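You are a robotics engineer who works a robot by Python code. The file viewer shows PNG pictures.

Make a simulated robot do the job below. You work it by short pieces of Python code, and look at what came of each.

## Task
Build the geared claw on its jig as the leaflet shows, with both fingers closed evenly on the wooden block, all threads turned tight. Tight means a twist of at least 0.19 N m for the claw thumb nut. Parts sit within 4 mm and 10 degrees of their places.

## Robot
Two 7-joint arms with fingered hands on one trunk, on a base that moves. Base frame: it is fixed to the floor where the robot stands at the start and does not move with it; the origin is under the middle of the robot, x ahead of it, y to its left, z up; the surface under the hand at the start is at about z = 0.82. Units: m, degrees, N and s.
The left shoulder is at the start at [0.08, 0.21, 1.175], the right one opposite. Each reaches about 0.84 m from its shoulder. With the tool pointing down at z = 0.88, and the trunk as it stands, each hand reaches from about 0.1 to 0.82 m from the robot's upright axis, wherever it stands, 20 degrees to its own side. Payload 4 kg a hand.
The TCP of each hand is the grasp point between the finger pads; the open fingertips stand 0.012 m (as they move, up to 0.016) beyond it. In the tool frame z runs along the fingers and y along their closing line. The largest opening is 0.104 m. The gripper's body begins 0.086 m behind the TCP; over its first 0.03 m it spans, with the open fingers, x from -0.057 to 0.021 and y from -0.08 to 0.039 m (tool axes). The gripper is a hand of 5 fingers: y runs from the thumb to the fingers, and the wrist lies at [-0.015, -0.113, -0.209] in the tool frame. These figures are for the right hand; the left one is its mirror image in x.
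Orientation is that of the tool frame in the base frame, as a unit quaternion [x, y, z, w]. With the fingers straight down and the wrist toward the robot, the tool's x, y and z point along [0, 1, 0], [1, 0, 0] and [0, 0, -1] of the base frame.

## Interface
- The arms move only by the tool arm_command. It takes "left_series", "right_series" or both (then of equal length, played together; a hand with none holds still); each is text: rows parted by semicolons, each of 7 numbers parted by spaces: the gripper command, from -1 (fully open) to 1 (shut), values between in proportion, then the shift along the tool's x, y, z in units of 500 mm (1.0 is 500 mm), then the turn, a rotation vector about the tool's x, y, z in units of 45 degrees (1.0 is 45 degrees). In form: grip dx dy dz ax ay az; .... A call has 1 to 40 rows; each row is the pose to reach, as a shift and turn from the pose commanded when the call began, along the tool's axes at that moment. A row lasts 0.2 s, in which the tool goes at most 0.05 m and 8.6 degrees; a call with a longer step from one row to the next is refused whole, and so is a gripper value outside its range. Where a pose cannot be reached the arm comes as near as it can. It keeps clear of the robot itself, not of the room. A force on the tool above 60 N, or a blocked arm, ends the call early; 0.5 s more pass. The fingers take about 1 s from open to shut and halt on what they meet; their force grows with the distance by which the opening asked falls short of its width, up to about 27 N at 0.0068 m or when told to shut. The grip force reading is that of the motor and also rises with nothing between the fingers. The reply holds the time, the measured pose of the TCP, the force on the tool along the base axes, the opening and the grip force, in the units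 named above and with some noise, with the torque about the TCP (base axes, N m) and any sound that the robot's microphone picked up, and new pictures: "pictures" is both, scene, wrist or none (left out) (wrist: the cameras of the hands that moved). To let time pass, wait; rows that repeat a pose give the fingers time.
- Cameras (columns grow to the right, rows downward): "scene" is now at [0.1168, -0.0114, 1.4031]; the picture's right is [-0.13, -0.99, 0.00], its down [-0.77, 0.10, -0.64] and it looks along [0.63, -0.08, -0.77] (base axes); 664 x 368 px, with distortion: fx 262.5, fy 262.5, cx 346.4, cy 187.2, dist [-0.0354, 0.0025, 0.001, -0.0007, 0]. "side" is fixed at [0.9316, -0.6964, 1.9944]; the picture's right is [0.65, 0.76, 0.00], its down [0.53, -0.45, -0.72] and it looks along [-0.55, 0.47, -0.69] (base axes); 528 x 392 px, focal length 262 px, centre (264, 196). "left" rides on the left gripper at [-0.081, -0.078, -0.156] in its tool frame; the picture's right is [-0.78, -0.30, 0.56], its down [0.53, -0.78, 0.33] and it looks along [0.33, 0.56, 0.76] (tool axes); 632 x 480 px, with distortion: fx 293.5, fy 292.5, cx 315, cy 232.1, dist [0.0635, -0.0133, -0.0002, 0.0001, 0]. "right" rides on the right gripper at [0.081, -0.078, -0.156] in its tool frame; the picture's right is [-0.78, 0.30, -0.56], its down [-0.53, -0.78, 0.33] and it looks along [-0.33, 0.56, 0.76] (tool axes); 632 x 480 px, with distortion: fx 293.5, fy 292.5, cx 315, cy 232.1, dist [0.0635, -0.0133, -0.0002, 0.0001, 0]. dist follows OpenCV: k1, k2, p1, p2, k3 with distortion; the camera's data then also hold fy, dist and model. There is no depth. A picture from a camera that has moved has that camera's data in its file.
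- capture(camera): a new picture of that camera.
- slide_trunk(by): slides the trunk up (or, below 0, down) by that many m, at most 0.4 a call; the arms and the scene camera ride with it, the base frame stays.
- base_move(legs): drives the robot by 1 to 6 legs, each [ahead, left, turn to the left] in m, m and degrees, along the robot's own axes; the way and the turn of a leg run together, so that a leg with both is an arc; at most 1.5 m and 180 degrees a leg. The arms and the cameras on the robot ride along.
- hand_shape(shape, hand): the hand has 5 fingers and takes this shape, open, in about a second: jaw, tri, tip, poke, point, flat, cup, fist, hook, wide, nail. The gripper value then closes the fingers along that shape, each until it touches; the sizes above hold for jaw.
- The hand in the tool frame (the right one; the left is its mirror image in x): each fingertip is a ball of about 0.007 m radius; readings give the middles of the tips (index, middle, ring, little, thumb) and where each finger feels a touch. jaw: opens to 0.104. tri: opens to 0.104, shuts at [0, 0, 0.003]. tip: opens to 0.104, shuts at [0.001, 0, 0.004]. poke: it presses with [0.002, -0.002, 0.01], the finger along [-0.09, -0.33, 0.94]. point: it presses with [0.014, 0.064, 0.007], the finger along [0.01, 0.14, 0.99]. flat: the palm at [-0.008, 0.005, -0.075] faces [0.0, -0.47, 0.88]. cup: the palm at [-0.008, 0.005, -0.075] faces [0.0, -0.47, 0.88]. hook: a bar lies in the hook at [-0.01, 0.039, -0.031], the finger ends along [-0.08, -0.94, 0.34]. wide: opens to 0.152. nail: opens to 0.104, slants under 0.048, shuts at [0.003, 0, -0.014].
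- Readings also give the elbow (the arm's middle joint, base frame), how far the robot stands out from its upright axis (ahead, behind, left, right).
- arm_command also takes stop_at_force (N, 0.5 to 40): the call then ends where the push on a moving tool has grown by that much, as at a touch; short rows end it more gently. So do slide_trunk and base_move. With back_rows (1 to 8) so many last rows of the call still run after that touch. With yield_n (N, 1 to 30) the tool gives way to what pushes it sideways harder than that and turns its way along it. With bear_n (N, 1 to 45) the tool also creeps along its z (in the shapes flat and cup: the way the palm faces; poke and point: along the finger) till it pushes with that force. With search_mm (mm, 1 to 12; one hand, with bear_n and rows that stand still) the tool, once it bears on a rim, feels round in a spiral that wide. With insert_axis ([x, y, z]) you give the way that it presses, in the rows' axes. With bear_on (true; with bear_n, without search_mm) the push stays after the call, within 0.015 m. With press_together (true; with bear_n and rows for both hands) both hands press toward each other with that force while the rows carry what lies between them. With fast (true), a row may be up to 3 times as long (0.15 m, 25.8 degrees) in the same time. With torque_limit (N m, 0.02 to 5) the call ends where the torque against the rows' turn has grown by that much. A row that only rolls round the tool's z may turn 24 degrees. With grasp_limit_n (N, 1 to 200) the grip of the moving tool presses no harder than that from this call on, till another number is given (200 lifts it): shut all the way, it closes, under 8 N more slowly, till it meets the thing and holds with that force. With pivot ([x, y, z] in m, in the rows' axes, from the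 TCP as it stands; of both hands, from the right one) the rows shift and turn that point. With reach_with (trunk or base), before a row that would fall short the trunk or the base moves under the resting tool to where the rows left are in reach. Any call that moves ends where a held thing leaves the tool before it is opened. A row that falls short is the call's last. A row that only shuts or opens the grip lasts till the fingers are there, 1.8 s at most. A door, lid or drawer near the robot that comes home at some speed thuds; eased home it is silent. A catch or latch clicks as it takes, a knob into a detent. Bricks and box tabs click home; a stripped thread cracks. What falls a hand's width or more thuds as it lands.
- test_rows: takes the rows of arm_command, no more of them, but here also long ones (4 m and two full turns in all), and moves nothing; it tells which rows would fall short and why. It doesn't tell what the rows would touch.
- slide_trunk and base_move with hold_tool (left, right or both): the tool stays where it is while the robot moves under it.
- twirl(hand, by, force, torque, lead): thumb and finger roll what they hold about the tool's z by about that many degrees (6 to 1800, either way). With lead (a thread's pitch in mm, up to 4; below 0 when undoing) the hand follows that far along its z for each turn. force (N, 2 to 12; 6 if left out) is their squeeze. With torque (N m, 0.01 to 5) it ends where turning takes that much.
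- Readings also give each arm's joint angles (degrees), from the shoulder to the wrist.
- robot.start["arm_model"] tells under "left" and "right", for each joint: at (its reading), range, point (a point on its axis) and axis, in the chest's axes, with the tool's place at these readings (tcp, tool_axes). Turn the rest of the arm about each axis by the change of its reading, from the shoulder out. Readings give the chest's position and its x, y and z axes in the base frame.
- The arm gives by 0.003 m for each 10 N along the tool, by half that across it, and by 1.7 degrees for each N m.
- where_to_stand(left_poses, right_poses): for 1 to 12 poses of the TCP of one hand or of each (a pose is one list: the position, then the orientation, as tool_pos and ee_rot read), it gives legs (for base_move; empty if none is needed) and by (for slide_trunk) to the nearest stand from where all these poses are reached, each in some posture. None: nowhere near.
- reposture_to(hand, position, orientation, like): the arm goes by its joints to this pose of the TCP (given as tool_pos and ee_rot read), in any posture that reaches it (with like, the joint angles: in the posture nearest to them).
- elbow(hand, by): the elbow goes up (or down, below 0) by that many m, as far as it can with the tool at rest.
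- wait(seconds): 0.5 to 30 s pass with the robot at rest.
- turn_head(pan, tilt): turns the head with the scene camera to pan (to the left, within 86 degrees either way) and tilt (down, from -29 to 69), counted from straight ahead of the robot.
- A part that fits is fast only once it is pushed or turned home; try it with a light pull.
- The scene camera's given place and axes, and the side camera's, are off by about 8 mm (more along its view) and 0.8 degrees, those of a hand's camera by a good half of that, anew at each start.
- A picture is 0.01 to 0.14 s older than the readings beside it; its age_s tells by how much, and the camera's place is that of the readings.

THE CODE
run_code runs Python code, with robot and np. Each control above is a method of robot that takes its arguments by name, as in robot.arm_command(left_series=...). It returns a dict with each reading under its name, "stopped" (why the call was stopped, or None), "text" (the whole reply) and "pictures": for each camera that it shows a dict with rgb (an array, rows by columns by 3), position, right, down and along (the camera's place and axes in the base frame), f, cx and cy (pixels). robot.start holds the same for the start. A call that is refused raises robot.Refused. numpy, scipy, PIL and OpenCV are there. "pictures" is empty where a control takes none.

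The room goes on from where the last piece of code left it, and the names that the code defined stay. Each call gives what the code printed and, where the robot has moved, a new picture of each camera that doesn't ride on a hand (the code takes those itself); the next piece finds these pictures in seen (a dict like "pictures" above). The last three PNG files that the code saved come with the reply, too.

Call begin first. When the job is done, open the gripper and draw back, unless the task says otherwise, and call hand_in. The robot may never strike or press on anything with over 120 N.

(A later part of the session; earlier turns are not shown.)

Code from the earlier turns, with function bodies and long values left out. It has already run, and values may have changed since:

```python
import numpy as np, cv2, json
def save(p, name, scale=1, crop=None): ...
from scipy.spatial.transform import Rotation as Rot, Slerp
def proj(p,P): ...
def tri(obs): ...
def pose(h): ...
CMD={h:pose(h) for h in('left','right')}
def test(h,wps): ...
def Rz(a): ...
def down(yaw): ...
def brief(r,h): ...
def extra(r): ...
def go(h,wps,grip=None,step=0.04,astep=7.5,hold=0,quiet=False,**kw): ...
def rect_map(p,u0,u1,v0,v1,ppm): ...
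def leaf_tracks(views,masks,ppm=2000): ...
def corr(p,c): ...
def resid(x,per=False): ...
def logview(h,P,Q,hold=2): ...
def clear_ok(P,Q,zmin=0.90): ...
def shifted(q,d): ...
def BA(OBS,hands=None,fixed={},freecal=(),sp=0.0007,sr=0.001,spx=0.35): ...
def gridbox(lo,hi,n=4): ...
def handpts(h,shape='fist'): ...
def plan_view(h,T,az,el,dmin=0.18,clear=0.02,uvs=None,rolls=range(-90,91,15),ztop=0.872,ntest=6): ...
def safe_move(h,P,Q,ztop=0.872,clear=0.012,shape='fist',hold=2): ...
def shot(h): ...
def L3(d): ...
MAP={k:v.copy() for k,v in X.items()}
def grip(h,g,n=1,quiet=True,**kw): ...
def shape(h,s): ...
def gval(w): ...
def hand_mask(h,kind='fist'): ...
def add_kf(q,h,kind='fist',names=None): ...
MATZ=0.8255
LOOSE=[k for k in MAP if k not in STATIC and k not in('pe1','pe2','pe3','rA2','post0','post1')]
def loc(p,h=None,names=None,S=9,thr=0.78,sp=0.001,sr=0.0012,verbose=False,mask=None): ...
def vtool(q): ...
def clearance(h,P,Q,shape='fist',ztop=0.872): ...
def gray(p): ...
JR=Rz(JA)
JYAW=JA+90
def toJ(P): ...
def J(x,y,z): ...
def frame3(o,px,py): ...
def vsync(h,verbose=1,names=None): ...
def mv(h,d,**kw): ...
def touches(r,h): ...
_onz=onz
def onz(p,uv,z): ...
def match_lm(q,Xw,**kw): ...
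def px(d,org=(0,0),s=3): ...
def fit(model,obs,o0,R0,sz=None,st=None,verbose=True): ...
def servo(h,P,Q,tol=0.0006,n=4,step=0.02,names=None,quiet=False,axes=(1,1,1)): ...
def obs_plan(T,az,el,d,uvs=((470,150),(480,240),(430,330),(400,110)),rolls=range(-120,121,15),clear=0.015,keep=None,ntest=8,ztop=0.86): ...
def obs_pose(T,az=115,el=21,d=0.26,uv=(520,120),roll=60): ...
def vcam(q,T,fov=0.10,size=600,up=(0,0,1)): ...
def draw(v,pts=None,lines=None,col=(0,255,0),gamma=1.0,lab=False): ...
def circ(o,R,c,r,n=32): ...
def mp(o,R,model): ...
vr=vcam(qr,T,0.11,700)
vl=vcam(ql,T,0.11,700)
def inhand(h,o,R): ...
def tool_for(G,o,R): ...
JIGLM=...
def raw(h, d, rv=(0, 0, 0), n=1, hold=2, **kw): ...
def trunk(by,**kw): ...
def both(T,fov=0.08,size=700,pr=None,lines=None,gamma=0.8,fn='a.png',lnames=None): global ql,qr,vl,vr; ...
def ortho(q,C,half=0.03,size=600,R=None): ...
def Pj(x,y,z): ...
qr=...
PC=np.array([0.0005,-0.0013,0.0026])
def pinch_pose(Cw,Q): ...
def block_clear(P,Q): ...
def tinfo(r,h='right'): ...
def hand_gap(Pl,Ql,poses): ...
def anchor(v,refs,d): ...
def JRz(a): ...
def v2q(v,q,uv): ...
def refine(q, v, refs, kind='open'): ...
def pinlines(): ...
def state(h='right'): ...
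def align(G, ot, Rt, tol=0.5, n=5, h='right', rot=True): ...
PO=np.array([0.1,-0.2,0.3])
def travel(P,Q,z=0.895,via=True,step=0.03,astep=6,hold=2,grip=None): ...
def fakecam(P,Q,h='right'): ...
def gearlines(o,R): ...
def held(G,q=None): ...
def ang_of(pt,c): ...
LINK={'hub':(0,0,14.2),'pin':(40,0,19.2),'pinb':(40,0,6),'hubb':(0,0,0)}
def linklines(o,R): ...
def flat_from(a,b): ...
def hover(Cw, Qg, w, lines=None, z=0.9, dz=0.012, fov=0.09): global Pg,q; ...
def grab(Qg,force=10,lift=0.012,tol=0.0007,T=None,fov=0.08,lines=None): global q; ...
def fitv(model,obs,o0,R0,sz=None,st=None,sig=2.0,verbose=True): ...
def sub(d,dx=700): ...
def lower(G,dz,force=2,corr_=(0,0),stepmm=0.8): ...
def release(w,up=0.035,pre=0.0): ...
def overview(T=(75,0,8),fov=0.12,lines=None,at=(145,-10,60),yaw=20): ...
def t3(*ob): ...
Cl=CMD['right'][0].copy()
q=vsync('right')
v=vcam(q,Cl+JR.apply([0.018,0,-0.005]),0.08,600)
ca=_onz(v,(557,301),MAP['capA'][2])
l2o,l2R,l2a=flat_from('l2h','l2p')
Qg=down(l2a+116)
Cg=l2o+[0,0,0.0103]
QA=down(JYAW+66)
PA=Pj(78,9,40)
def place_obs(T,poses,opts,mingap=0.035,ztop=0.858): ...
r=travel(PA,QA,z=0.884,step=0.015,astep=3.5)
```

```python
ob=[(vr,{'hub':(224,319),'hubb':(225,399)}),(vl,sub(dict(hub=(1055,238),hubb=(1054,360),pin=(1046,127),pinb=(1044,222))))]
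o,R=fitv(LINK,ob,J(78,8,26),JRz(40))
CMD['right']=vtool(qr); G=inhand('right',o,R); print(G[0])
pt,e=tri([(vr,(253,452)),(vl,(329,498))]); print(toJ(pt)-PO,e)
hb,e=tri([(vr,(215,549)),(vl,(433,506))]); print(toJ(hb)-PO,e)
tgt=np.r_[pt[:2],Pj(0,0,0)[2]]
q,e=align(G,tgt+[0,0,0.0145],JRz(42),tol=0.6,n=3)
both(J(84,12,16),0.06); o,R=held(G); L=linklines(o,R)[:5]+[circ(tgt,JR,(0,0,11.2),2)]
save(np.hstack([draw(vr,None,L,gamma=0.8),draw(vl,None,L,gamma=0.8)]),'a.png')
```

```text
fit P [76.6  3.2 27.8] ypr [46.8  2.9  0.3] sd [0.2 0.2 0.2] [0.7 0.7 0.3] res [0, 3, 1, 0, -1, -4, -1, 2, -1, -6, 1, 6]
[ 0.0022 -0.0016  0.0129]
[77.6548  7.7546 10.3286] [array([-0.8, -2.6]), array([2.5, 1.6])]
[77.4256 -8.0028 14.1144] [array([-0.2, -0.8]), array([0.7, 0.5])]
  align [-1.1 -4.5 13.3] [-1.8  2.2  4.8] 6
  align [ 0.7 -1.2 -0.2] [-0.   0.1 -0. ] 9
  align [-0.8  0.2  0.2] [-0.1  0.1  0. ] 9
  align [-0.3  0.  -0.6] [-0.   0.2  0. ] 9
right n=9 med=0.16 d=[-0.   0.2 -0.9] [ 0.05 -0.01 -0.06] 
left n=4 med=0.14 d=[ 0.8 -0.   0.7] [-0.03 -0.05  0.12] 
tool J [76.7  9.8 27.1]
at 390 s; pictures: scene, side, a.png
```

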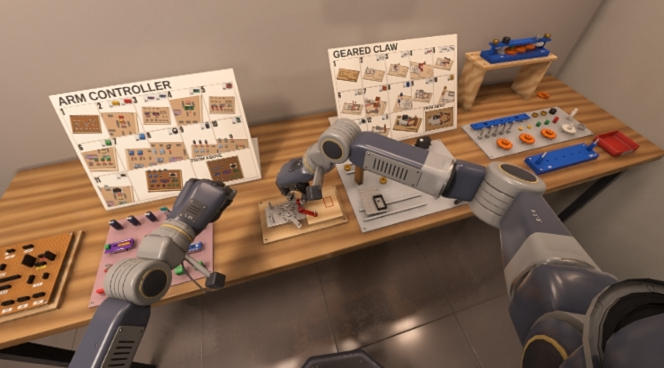

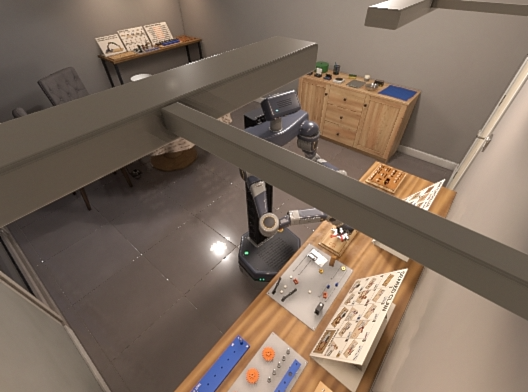

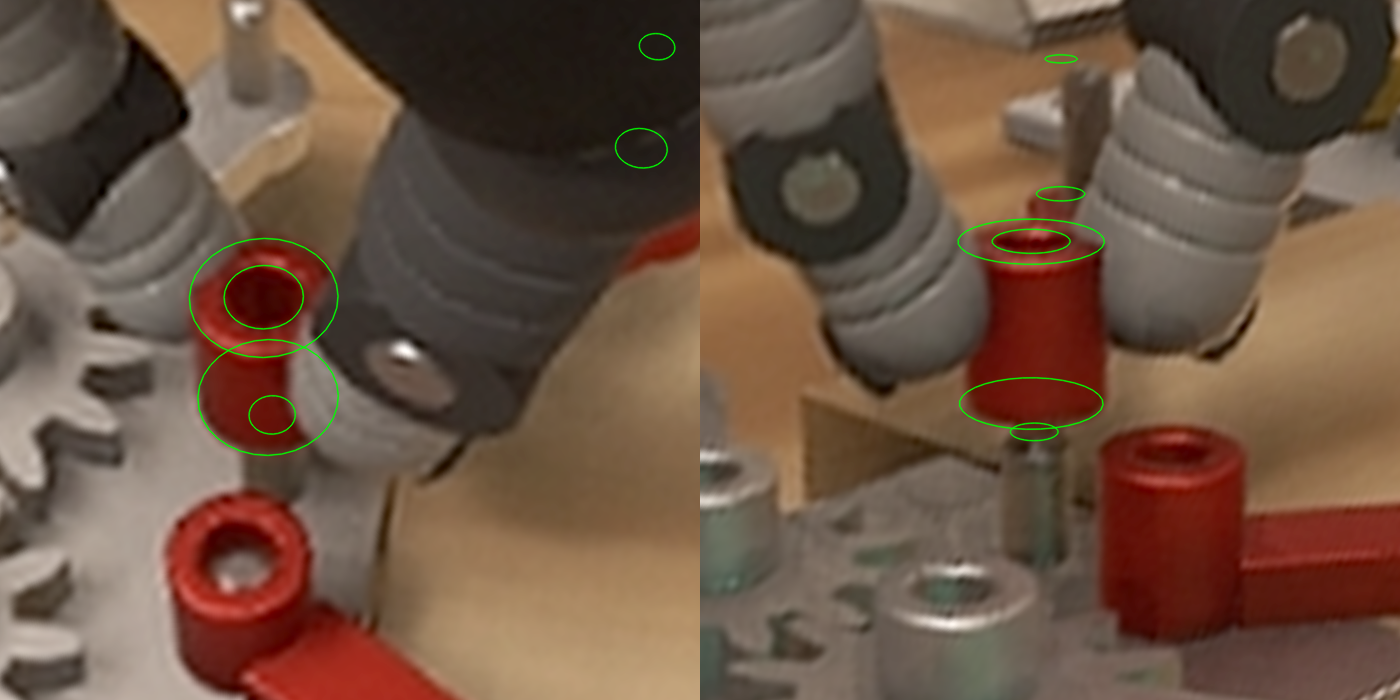

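```python
r,t=lower(G,14)
both(J(84,10,8),0.06)
```

```text
free F(jig) [-0.3 -0.9 -0.3] part at [77.6  8.   0.6] open 4.2 gf 5.6 tips [[1.2, 10.8, 3.3], [-7.9, -2.3, -58.5], [1.3, -11.9, 4.2]] touch ['right_touch: [[0.0008, 0.0059, 0.0038], -, -, -, [0.0011, -0.005, 0.0047]]'] []
right n=8 med=0.17 d=[ 0.1  2.5 -0.4] [ 0.02 -0.   -0.11] 
left n=5 med=0.42 d=[1.3 0.4 0.9] [-0.04 -0.02  0.02] 
tool J [76.9 10.  13.9]
at 394 s; pictures: scene, side, a.png
```

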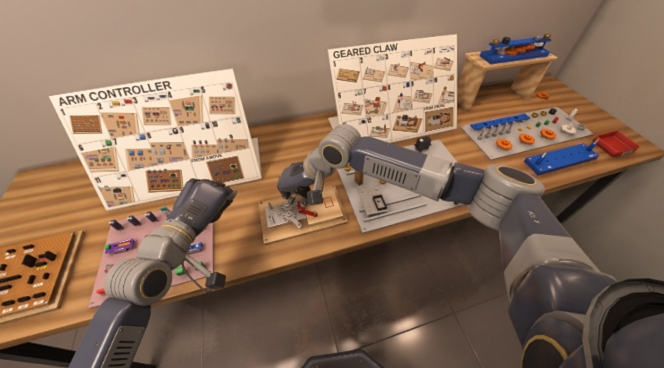

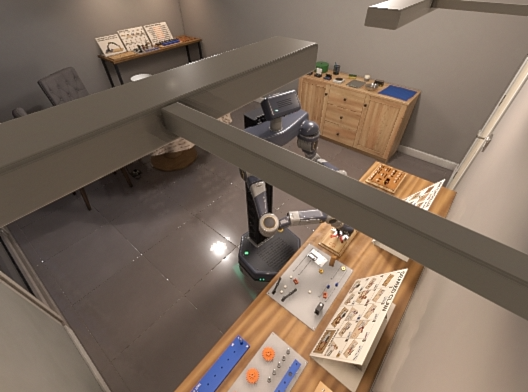

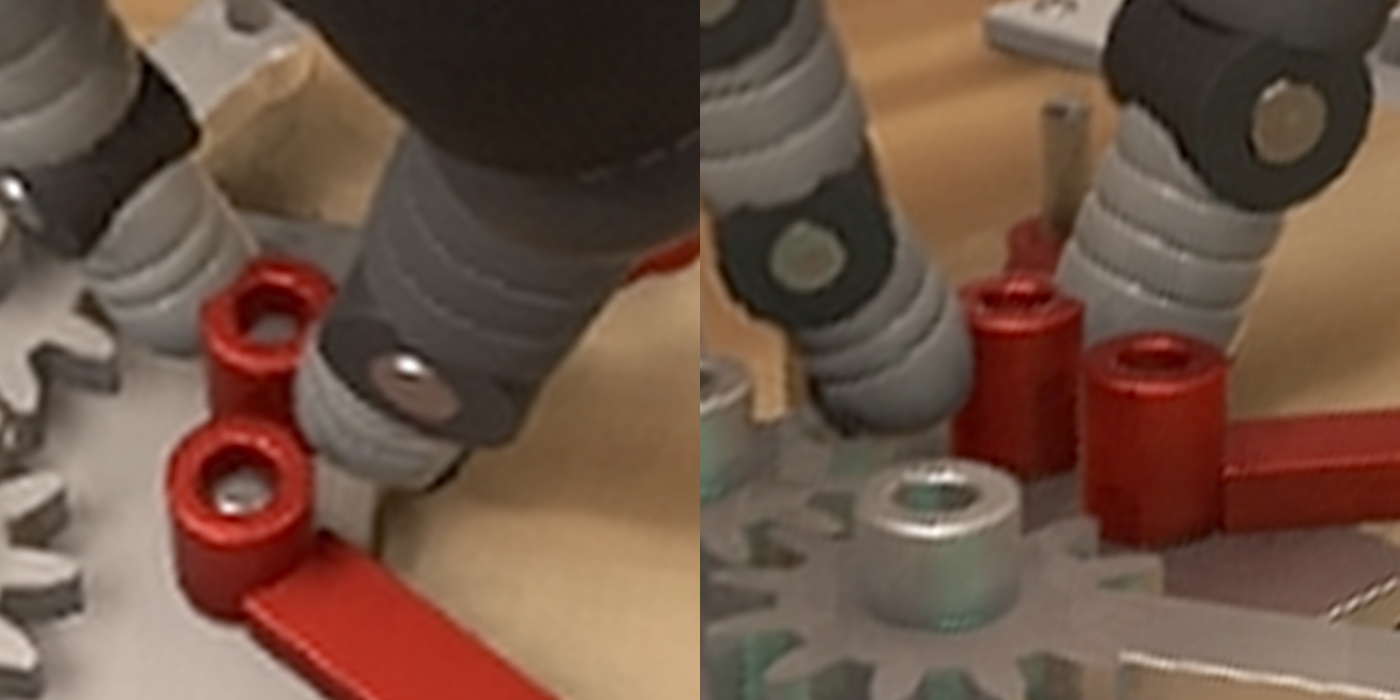

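```python
release(0.017,pre=0.001)
overview(T=(85,0,8),fov=0.14,at=(165,-15,62),yaw=20)
```

```text
open 17.5 gf 0.1 tips [[-0.2, 17.1, 4.0], [-8.8, -3.5, -47.0], [0.6, -16.4, 3.7]] touch ['right_touch: [[-0.0014, 0.0186, 0.0108], -, -, -, -]'] [-0.35, -0.3, 0.37]
right n=16 med=0.60 d=[-1.1  0.3 -0.7] [ 0.02 -0.04 -0.13] 
left n=10 med=0.19 d=[ 0.9 -0.1  0.9] [ 0.   -0.04  0.12] 
tool J [166.8 -17.8  61.3]
at 401 s; pictures: scene, side, a.png
```

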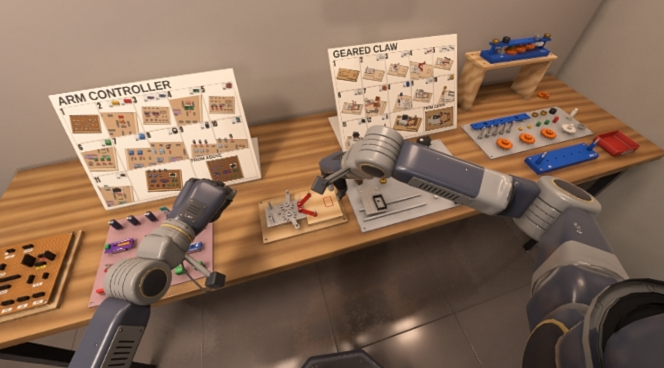

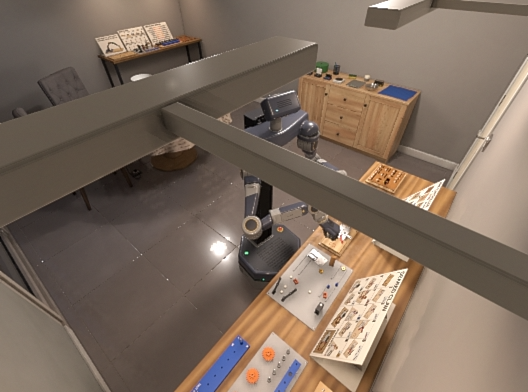

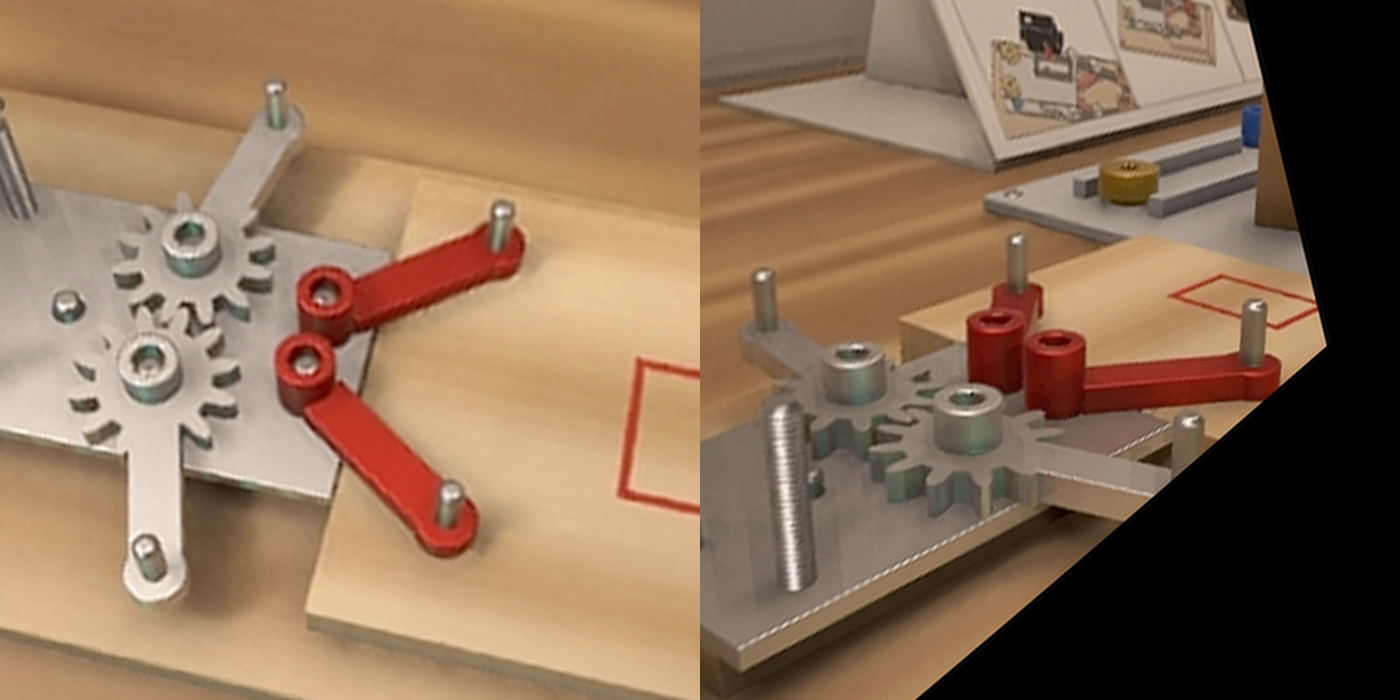

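```python
PIV=dict(gA=(48,15),gB=(48,-15),lA=(78,8),lB=(78,-8)); PINS={}
def pins_from(lab):
    for k,(a,b) in lab.items():
        if b is None: X_=_onz(vr,a,Pj(0,0,19)[2]); e=0
        else: X_,e=tri([(vr,a),(vl,np.array(b)-[700,0])])
        PINS[k]=X_; print(k,ang_of(X_,PIV[k]),np.round(np.abs(e).max(),1))
    for s_ in 'AB': print(s_,'spacing',round(np.linalg.norm((PINS['g'+s_]-PINS['l'+s_])[:2])*1000,2))
pins_from(dict(gA=((276,85),(764,272)),gB=((146,544),(1189,420)),lA=((503,207),(1017,238)),lB=((451,490),(1254,304))))
for k,(a,b) in dict(gA=((190,234),(855,354)),gB=((148,359),(968,398)),lA=((326,288),(996,320)),lB=((305,357),(1055,341))).items():
    print(k,np.round(toJ(tri([(vr,a),(vl,np.array(b)-[700,0])])[0])-PO,1))
for f in('f1','f2'):
    print(f,[np.round(toJ(MAP[f+k])-toJ(MAP[f+'a']),1) for k in('b','t0','t1','t2','t3')],toJ(MAP[f+'a']))
```

```text
gA (array([55.4, 54.6, 18.7]), 79.4, 40.3) 0.6
gB (array([ 61. , -52.4,  18.1]), -70.8, 39.6) 2.6
lA (array([108.9,  33.7,  18.5]), 39.7, 40.2) 1.5
lB (array([110.7, -29.9,  18.4]), -33.9, 39.4) 1.5
A spacing 57.42
B spacing 54.49
gA [47.7 15.3 14. ]
gB [ 48.5 -14.7  14.1]
lA [78.  9. 14.]
lB [77.9 -7.3 14. ]
f1 [array([30. , -6.7,  0.5]), array([ 66. , -13.2,  13.4]), array([ 78.3, -12.9,  13.2]), array([ 78.6, -19.8,  13.2]), array([ 65.7, -20.1,  14.1])] [486.175   -6.5068  -3.2594]
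f2 [array([30.4,  7. ,  0.3]), array([65.7, 20.1, 14.2]), array([79.1, 20.6, 13.9]), array([79.2, 14.8, 14.3]), array([65.9, 14.2, 14.2])] [485.9958 -96.2034  -3.5117]
at 401 s; pictures: none, as the robot has not moved
```

```python
def top_view(T,yaw=10,h=0.075,fn='a.png',half=0.04,lines=None,z=6,size=800):
    global qr
    Q=down(JYAW+yaw); P=Pj(*T)-Q.apply([0.075,-0.045,0]); P[2]=Pj(0,0,0)[2]+h-0.02
    go('right',[(P,Q)],hold=2,quiet=True,step=0.025,astep=5)
    qr=loc(shot('right'),names=JIGLM,verbose=1); CMD['right']=vtool(qr)
    return ortho(qr,Pj(T[0],T[1],z),half,size)
im=top_view((50,0,0),h=0.065)
save(im,'a.png')
```

```text
right n=9 med=0.18 d=[-0.7 -0.1 -0.4] [ 0.03  0.04 -0.  ]
at 403 s; pictures: scene, side, a.png
```

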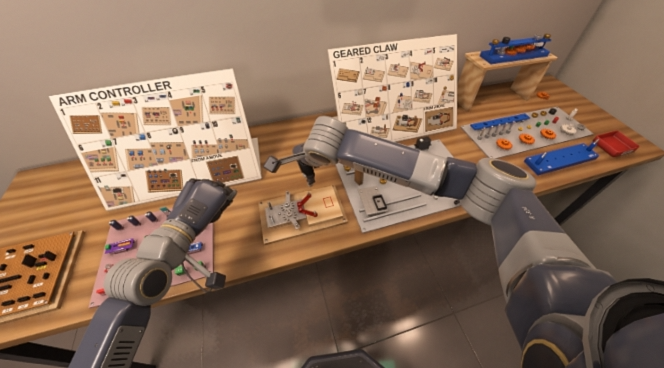

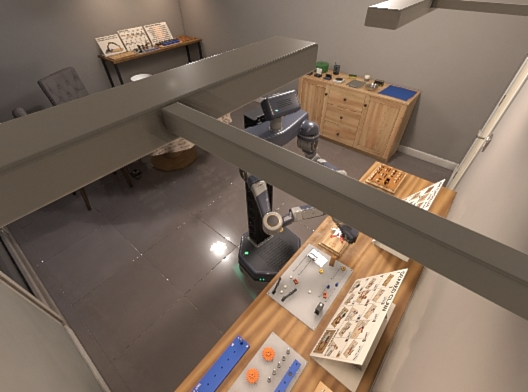

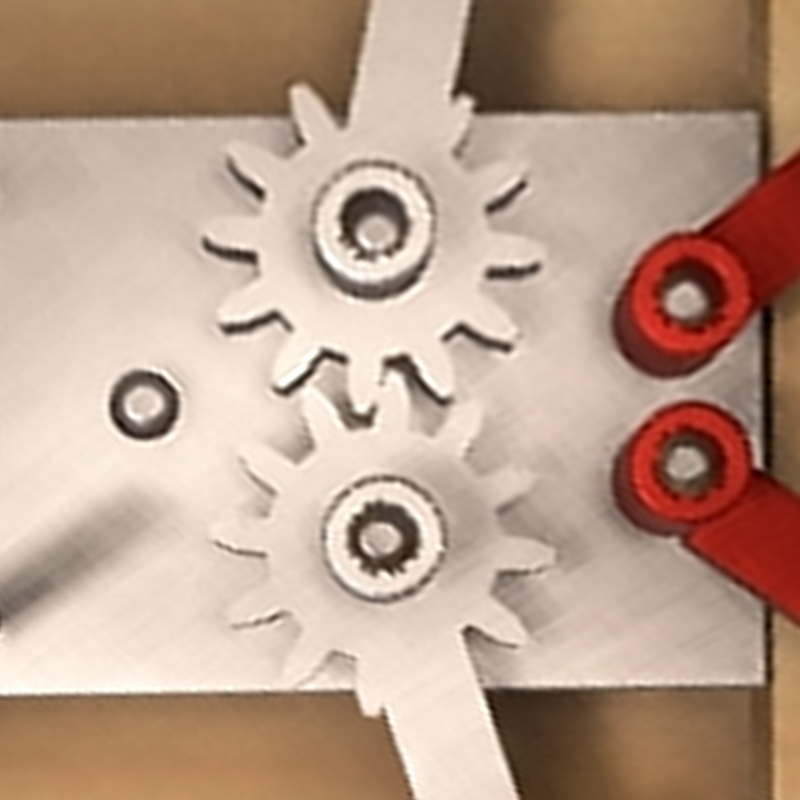

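```python
PIVM=dict(gA=(48,15.3),gB=(48.2,-14.7),lA=(78,8.8),lB=(78,-7.3))
def pinpos(k,a,z=15): return Pj(PIVM[k][0]+40*np.cos(np.radians(a)),PIVM[k][1]+40*np.sin(np.radians(a)),z)
def tp(Cw,Q): return np.array(Cw)-Q.apply([PC[0],PC[1],0.0033])
def fine(P,Q,tol=0.5,n=4,zt=1.2):
    G0=(np.zeros(3),Rot.identity())
    for i in range(n+1):
        q,(Pv,Qv)=state(); CMD['right']=(Pv,Qv); e=JR.inv().apply(Pv-P)*1000
        if (np.hypot(e[0],e[1])<tol and abs(e[2])<zt) or i==n: break
        d=P-Pv
        if np.linalg.norm(d)<0.0025: d*=0.65
        rv=np.degrees((Q*Qv.inv()).as_rotvec())
        raw('right',d,rv if np.linalg.norm(rv)>0.8 else (0,0,0),n=max(1,int(np.linalg.norm(d)/0.003)))
    print('  fine',np.round(e,1),i); return q
Qp=down(JYAW+50)
grip('right',gval(0.016),2)
c=np.r_[PINS['gA'][:2],Pj(0,0,15)[2]]
go('right',[(tp(c,Qp)+[0,0,0.03],Qp),(tp(c,Qp)+[0,0,0.014],Qp)],hold=2,quiet=True,step=0.02,astep=5)
fine(tp(c,Qp)+[0,0,0.013],Qp,tol=0.9,n=2)
r=raw('right',np.array([0,0,-0.013]),n=10,hold=0,stop_at_force=2); print(r['stopped'],tinfo(r))
r=grip('right',1,3,grasp_limit_n=2.5); print(tinfo(r))
both(c,0.08); CMD['right']=vtool(qr)
```

```text
fine [-0.4  0.5  1.1] 1
None open 15.3 gf 0.0 tips [[0.9, 15.0, 4.1], [-9.0, -4.1, -46.9], [-0.2, -16.0, 3.1]] touch []
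open 0.0 gf 3.0 tips [[2.1, 4.3, 4.3], [-9.1, -3.6, -51.1], [-0.2, -10.3, 3.4]] touch ['right_touch: [[-0.0015, 0.0004, 0.0042], -, -, -, [-0.002, -0.0054, 0.0027]]']
right n=5 med=0.73 d=[-0.5  1.2 -1. ] [ 0.02 -0.02 -0.04] 
left n=8 med=0.12 d=[ 0.8 -0.   0.8] [-0.01 -0.04  0.13] 
tool J [54.6 55.2 19.2]
at 411 s; pictures: scene, side, a.png
```

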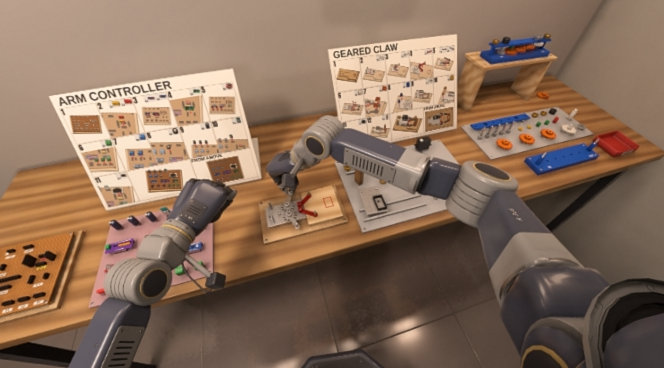

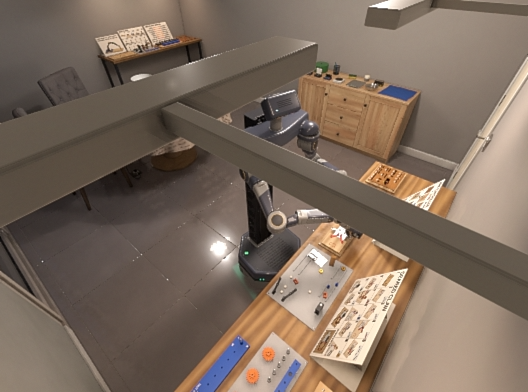

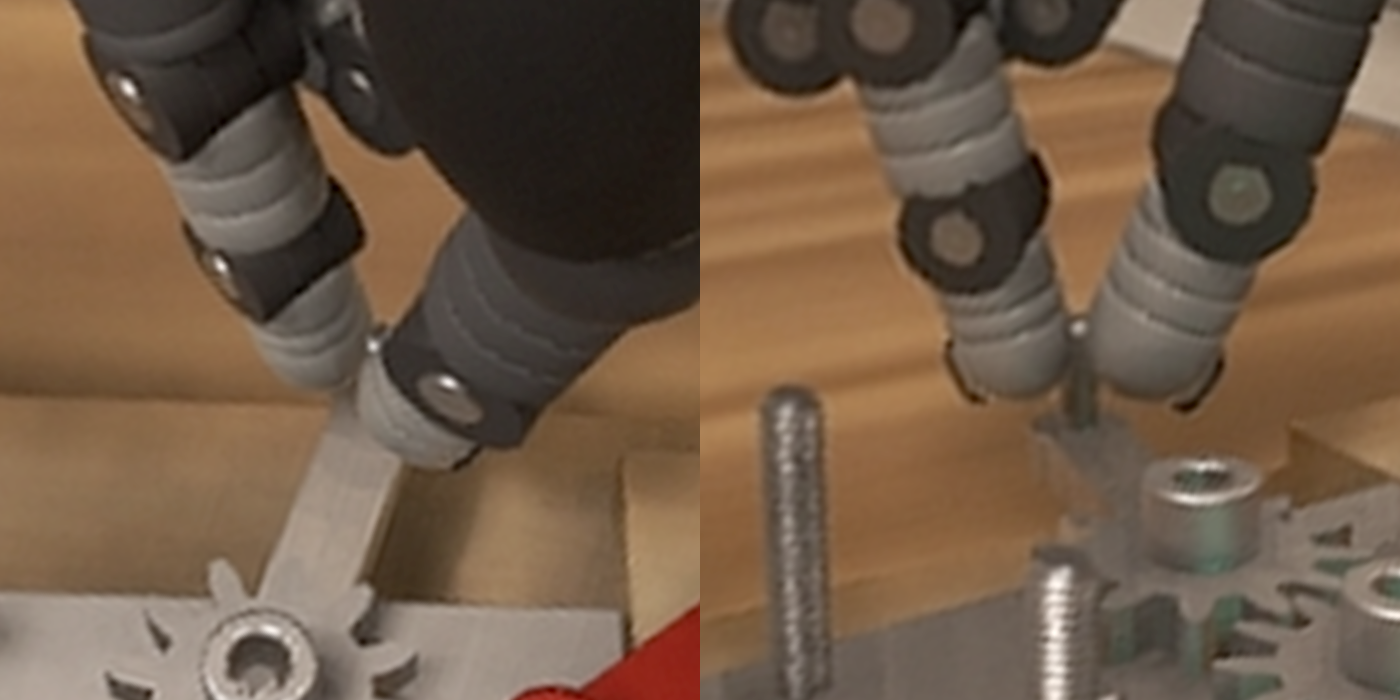

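```python
r=grip('right',gval(0.009),2); print(tinfo(r))
wps=[(tp(pinpos('gA',a),Qp)+Qp.apply([-0.0008,0,0]),Qp) for a in np.arange(75,36,-3.0)]
r=go('right',wps,step=0.003,stop_at_force=3,quiet=True); print(r['stopped'],tinfo(r))
both(Pj(85,20,10),0.12); CMD['right']=vtool(qr)
```

```text
open 7.4 gf 0.0 tips [[1.3, 11.9, 3.7], [-9.0, -2.5, -48.3], [0.4, -12.9, 3.2]] touch []
None open 7.4 gf 0.0 tips [[1.3, 11.9, 3.7], [-8.9, -2.6, -47.1], [0.4, -12.9, 3.2]] touch []
right n=10 med=0.38 d=[-1.2  0.7 -0.6] [-0.01 -0.01 -0.06] 
left n=8 med=0.14 d=[ 0.7 -0.   0.8] [-0.01 -0.05  0.14] 
tool J [78.5 42.7 18.8]
at 415 s; pictures: scene, side, a.png
```

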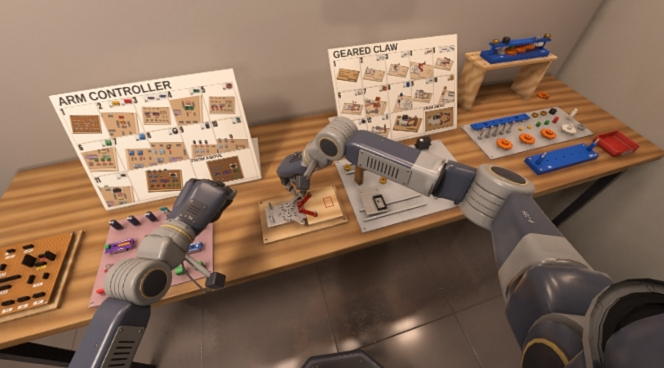

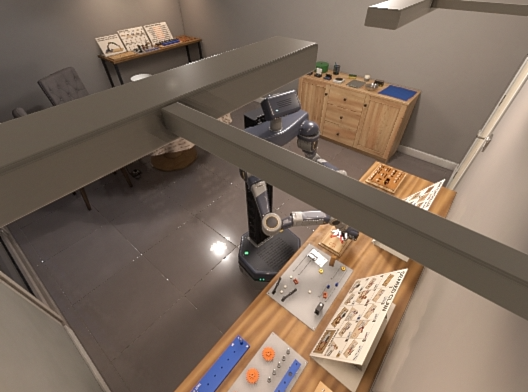

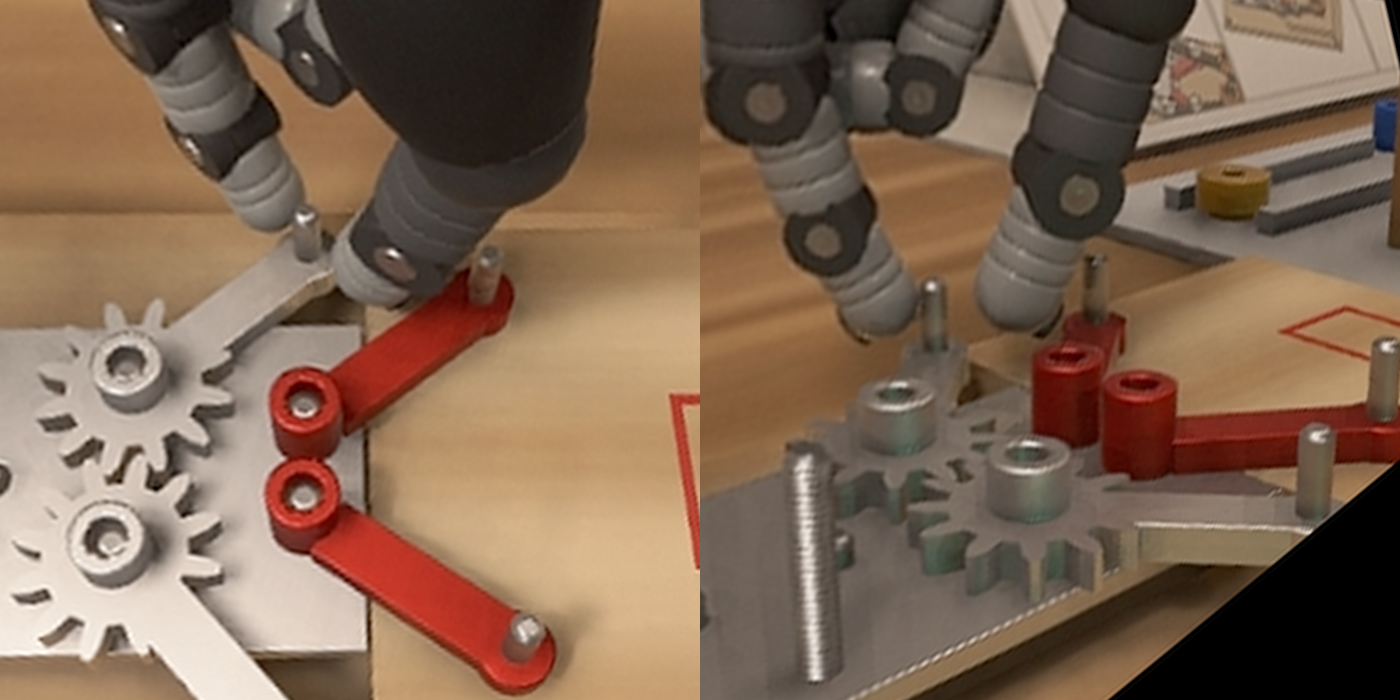

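```python
def arc_from(v,uv,k):
    aa=np.arange(-90,90,0.1); U=proj(v,np.array([pinpos(k,a,18.7) for a in aa])); i=np.argmin(np.linalg.norm(U-np.array(uv),axis=1)); return aa[i],np.round(U[i]-uv,1)
pins_from(dict(gA=((306,212),(935,283)),lA=((488,252),(1096,258)),lB=((530,627),(1386,341))))
print(arc_from(vl,(619,428),'gB'))
```

```text
gA (array([77.6, 42.3, 18.6]), 42.6, 40.3) 2.1
lA (array([108.9,  33.8,  18.4]), 39.9, 40.3) 3.0
lB (array([110.7, -30.1,  18.7]), -34.0, 39.5) 0.6
A spacing 32.42
B spacing 54.48
(np.float64(-47.20000000000243), array([-1.7,  0.4]))
at 415 s; pictures: none, as the robot has not moved
```

```python
d=pinpos('gA',40.0)-pinpos('gA',42.6)
raw('right',d,n=3)
both(Pj(95,35,14),0.07); CMD['right']=vtool(qr)
```

```text
right n=11 med=0.37 d=[-0.5  0.8 -1.2] [0.03 0.03 0.  ] 
left n=8 med=0.14 d=[ 0.8 -0.   0.8] [-0.01 -0.05  0.13] 
tool J [80.2 40.9 18.7]
at 416 s; pictures: scene, side, a.png
```

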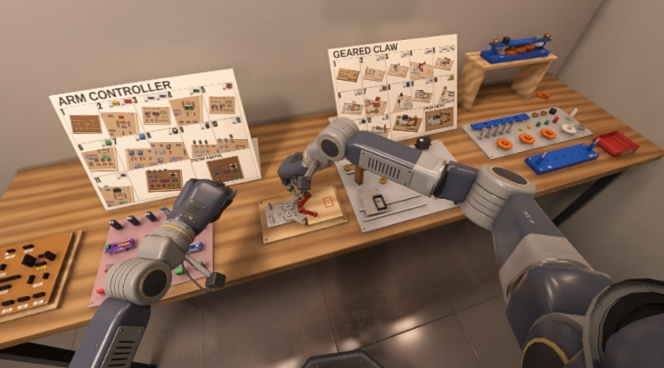

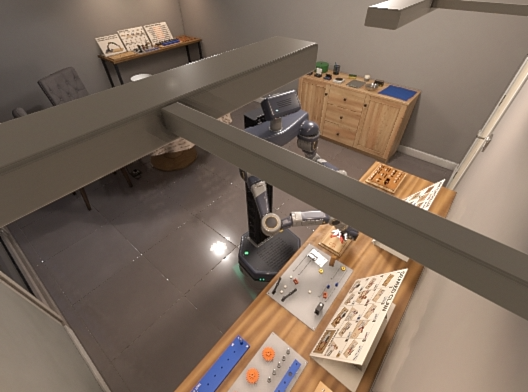

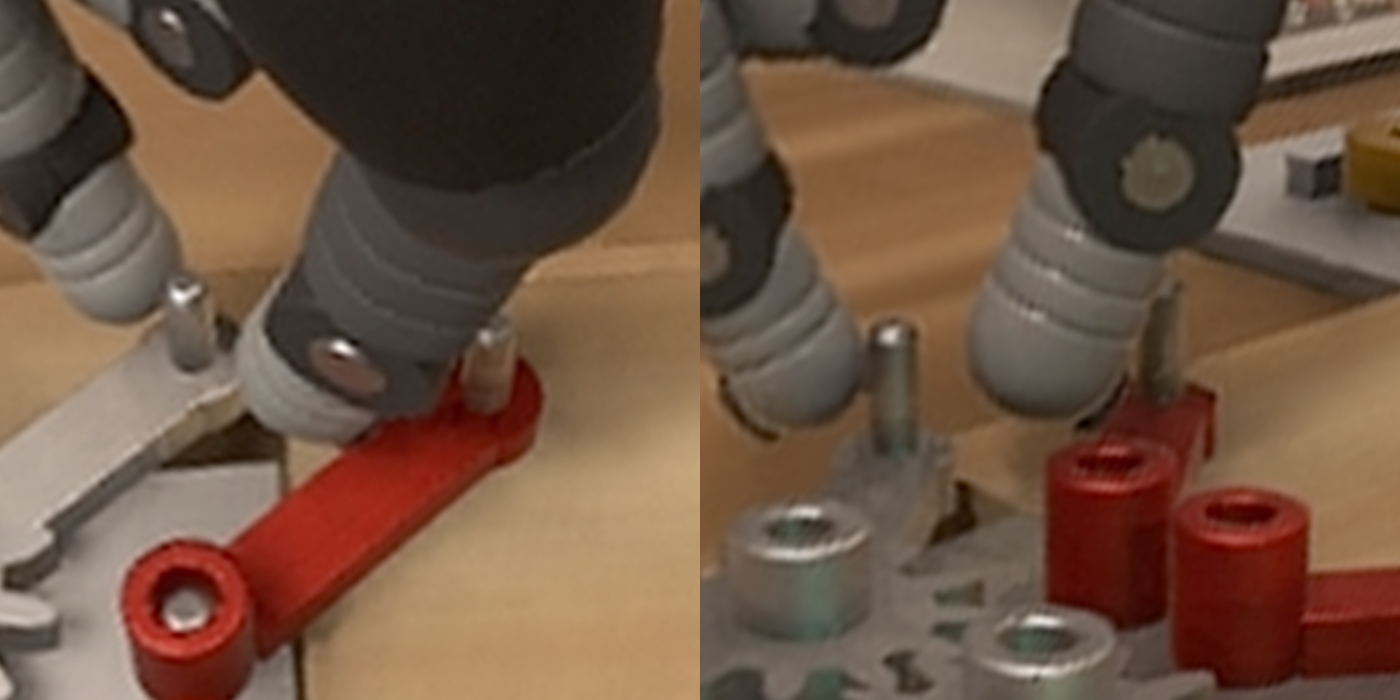

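```python
pins_from(dict(gA=((186,288),(896,324)),lA=((494,327),(1163,283))))
raw('right',Qp.apply([0,0.0035,0]),n=3,hold=1); raw('right',np.array([0,0,0.03]),n=6,hold=0); CMD['right']=pose('right')
overview(T=(92,0,12),fov=0.115,at=(165,-15,62),yaw=20)
```

```text
gA (array([79.2, 40.1, 19.1]), 38.8, 40.0) 1.1
lA (array([109.1,  33.5,  18.4]), 39.3, 40.3) 1.5
A spacing 30.66
B spacing 54.48
right n=12 med=0.31 d=[ 0.6  0.9 -0.1] [ 0.02 -0.06 -0.04] 
left n=10 med=0.18 d=[1.1 0.1 0.8] [-0.03 -0.05  0.1 ] 
tool J [165.5 -12.9  61. ]
at 421 s; pictures: scene, side, a.png
```

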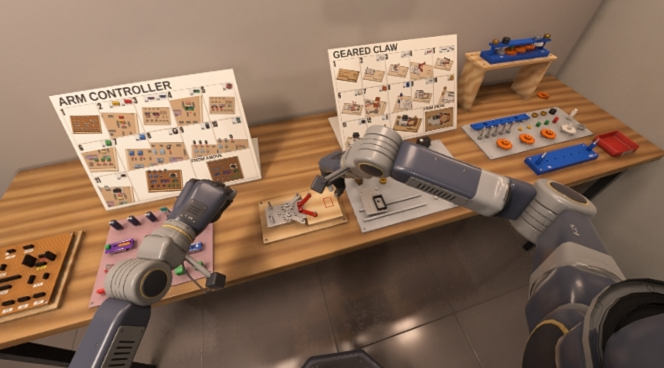

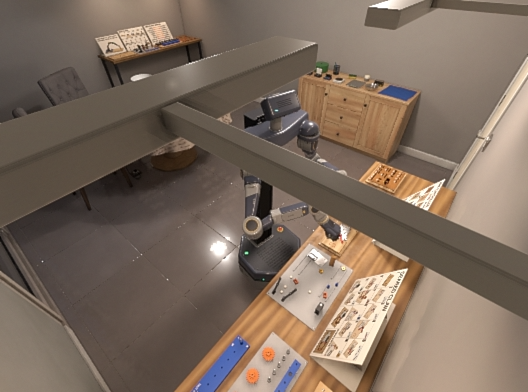

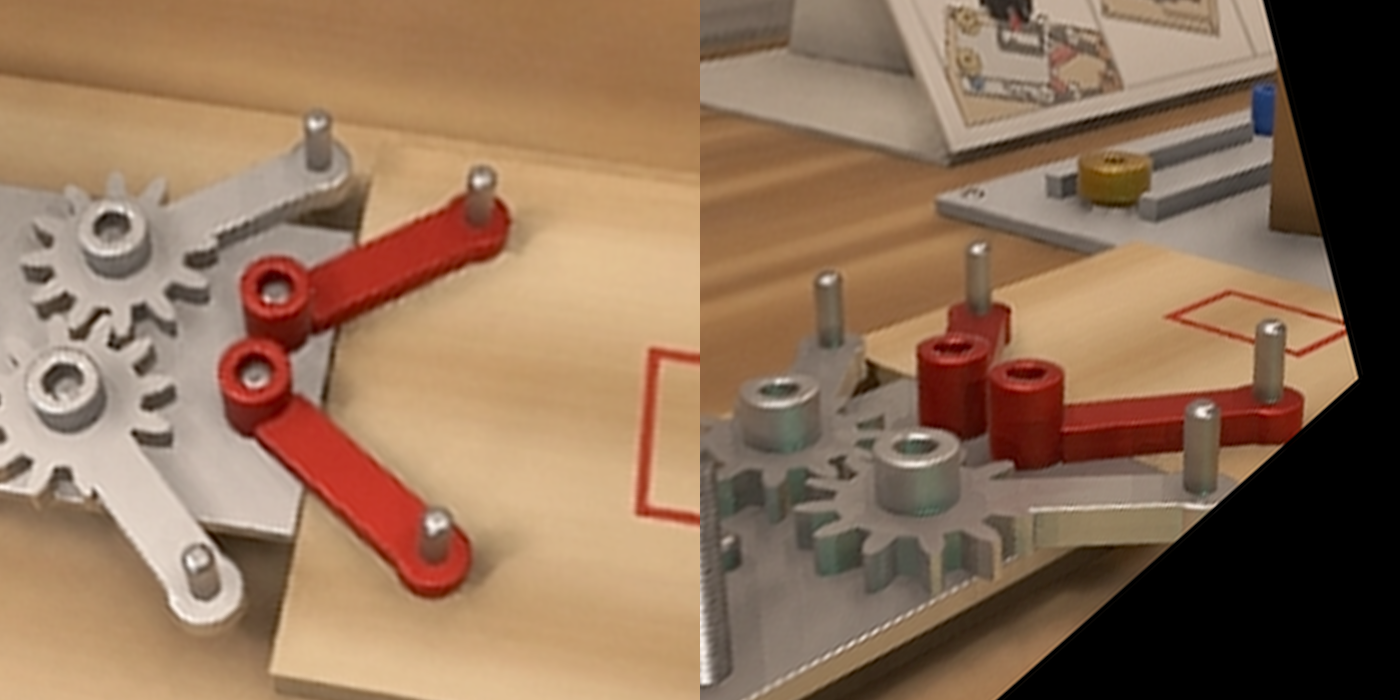

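```python
pins_from(dict(gA=((318,117),(828,275)),gB=((196,554),(1204,405)),lA=((483,174),(979,245)),lB=((437,517),(1271,325))))
# finger frame: origin = hole a at the bar's underside, x along the bar
def fmodel(s):
    T=Rz(-s*12.9)
    m={'a':(0,0,7),'b':(30.8,0,7),'ab':(0,0,0),'bb':(30.8,0,0)}
    for k,p in dict(t0=(65.8,-13.4),t1=(78.7,-13.4),t2=(78.7,-20.0),t3=(65.8,-20.0)).items():
        kk=k if s>0 else {'t0':'t3','t1':'t2','t2':'t1','t3':'t0'}[k]
        m[kk]=tuple(T.inv().apply([p[0],s*p[1],20.5]))
    return m
FA,FB=fmodel(1),fmodel(-1); print(FA)
def fingerlines(o,R,m):
    L=[circ(o,R,(0,0,7),6),circ(o,R,(0,0,7),2.7),circ(o,R,(30.8,0,7),6),circ(o,R,(30.8,0,7),2.7),circ(o,R,(0,0,0),6)]
    L+=[o+R.apply(np.array([[5,s,z],[64,s,z]])/1000) for s in(-4.2,4.2) for z in(7,)]
    L.append(o+R.apply(np.array([m[k] for k in('t0','t1','t2','t3','t0')])/1000)); return L
def finger_on_mat(f):
    tc=np.mean([MAP[f+'t%d'%i] for i in range(4)],0); d=MAP[f+'b']-MAP[f+'a']; yaw=np.degrees(np.arctan2(d[1],d[0]))
    return np.r_[MAP[f+'a'][:2],0.8386-0.007],Rz(yaw),yaw
f1o,f1R,f1a=finger_on_mat('f1')
for k in ['f1a','f1b','f1t0','f1t1','f1t2','f1t3']: LOOSE.remove(k)
shape('right','tri')
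Qg=down(f1a+90); Cg=f1o+f1R.apply([0.0485+0.0008,0,0.0035])
hover(Cg,Qg,0.019,fingerlines(f1o,f1R,FA),dz=0.016,fov=0.12)
```

```text
gA (array([79.1, 40.8, 18.9]), 39.7, 40.4) 1.3
gB (array([ 76.6, -42.1,  19.1]), -43.5, 39.4) 3.1
lA (array([109. ,  33.7,  18.9]), 39.7, 40.2) 1.5
lB (array([110.6, -29.8,  18.6]), -33.9, 39.2) 2.5
A spacing 30.74
B spacing 36.09
{'a': (0, 0, 7), 'b': (30.8, 0, 7), 'ab': (0, 0, 0), 'bb': (30.8, 0, 0), 't0': (np.float64(67.13083813232913), np.float64(1.6280576313582285), np.float64(20.499999999999996)), 't1': (np.float64(79.7052575373959), np.float64(4.507984127899502), np.float64(20.499999999999996)), 't2': (np.float64(81.17870830306818), np.float64(-1.9254397537625616), np.float64(20.499999999999996)), 't3': (np.float64(68.60428889800141), np.float64(-4.805366250303835), np.float64(20.499999999999996))}
right n=26 med=0.30 d=[ 0.9 -0.7  0.6] [-0.02 -0.1  -0.03] 
  servo [ 1.  -1.3 -0. ] [-0.27 -0.08  0.17] n=24 med=0.27 d=[ 0.4 -2.1 -0.7] [-0.04 -0.05 -0.03]
  servo [1.  0.6 0.2] [-0.31 -0.08  0.16] n=26 med=0.31 d=[ 1.6  0.5 -0.1] [ 0.01  0.11 -0.04]
  servo [0.  0.6 0.2] [ 0.3  -0.11 -0.32] n=25 med=0.25 d=[ 0.8 -0.2  0.4] [ 0.01  0.03 -0.03]
open 18.6 gf 0.0 tips [[9.3, 15.4, 3.6], [-9.2, 16.8, 4.5], [0.4, -17.9, 3.2]] touch []
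at 430 s; pictures: scene, side, a.png
```

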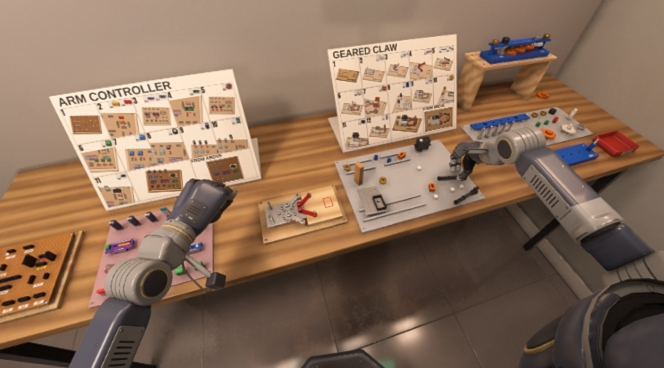

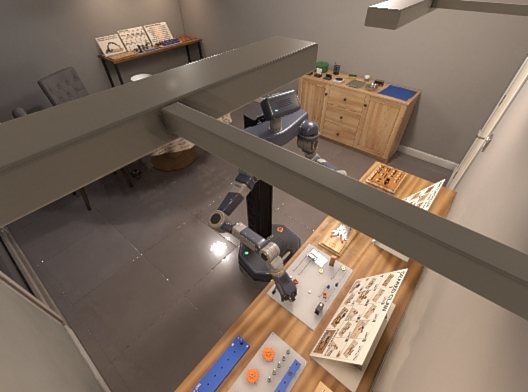

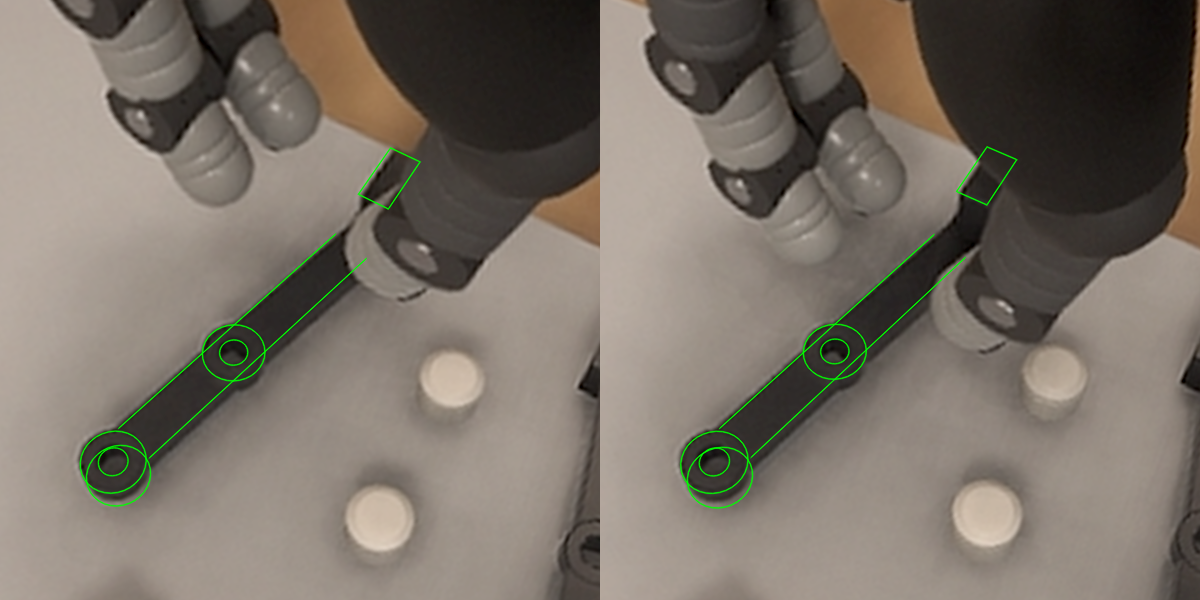

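```python
grab(Qg,10,fov=0.12,T=f1o+f1R.apply([0.035,0,0.005]),lines=fingerlines(f1o,f1R,FA))
```

```text
off [0.  1.1 0.2] []
open 5.9 gf 9.7 tips [[7.5, 8.2, 4.4], [-8.8, 8.4, 2.9], [-1.2, -11.2, 1.8]] touch ['right_touch: [[0.0079, 0.0038, 0.0035], [-0.009, 0.003, 0.0036], -, -, [0.0003, -0.0065, 0.0027]]']
open 5.4 gf 9.9 tips [[7.5, 8.2, 4.4], [-8.8, 8.4, 2.9], [0.3, -11.0, 2.9]] touch ['right_touch: [[0.0084, 0.0027, 0.004], [-0.0093, 0.0027, 0.0033], -, -, [0.0007, -0.0058, 0.004]]'] [0.16, 0.55, -0.7]
at 436 s; pictures: scene, side, a.png
```

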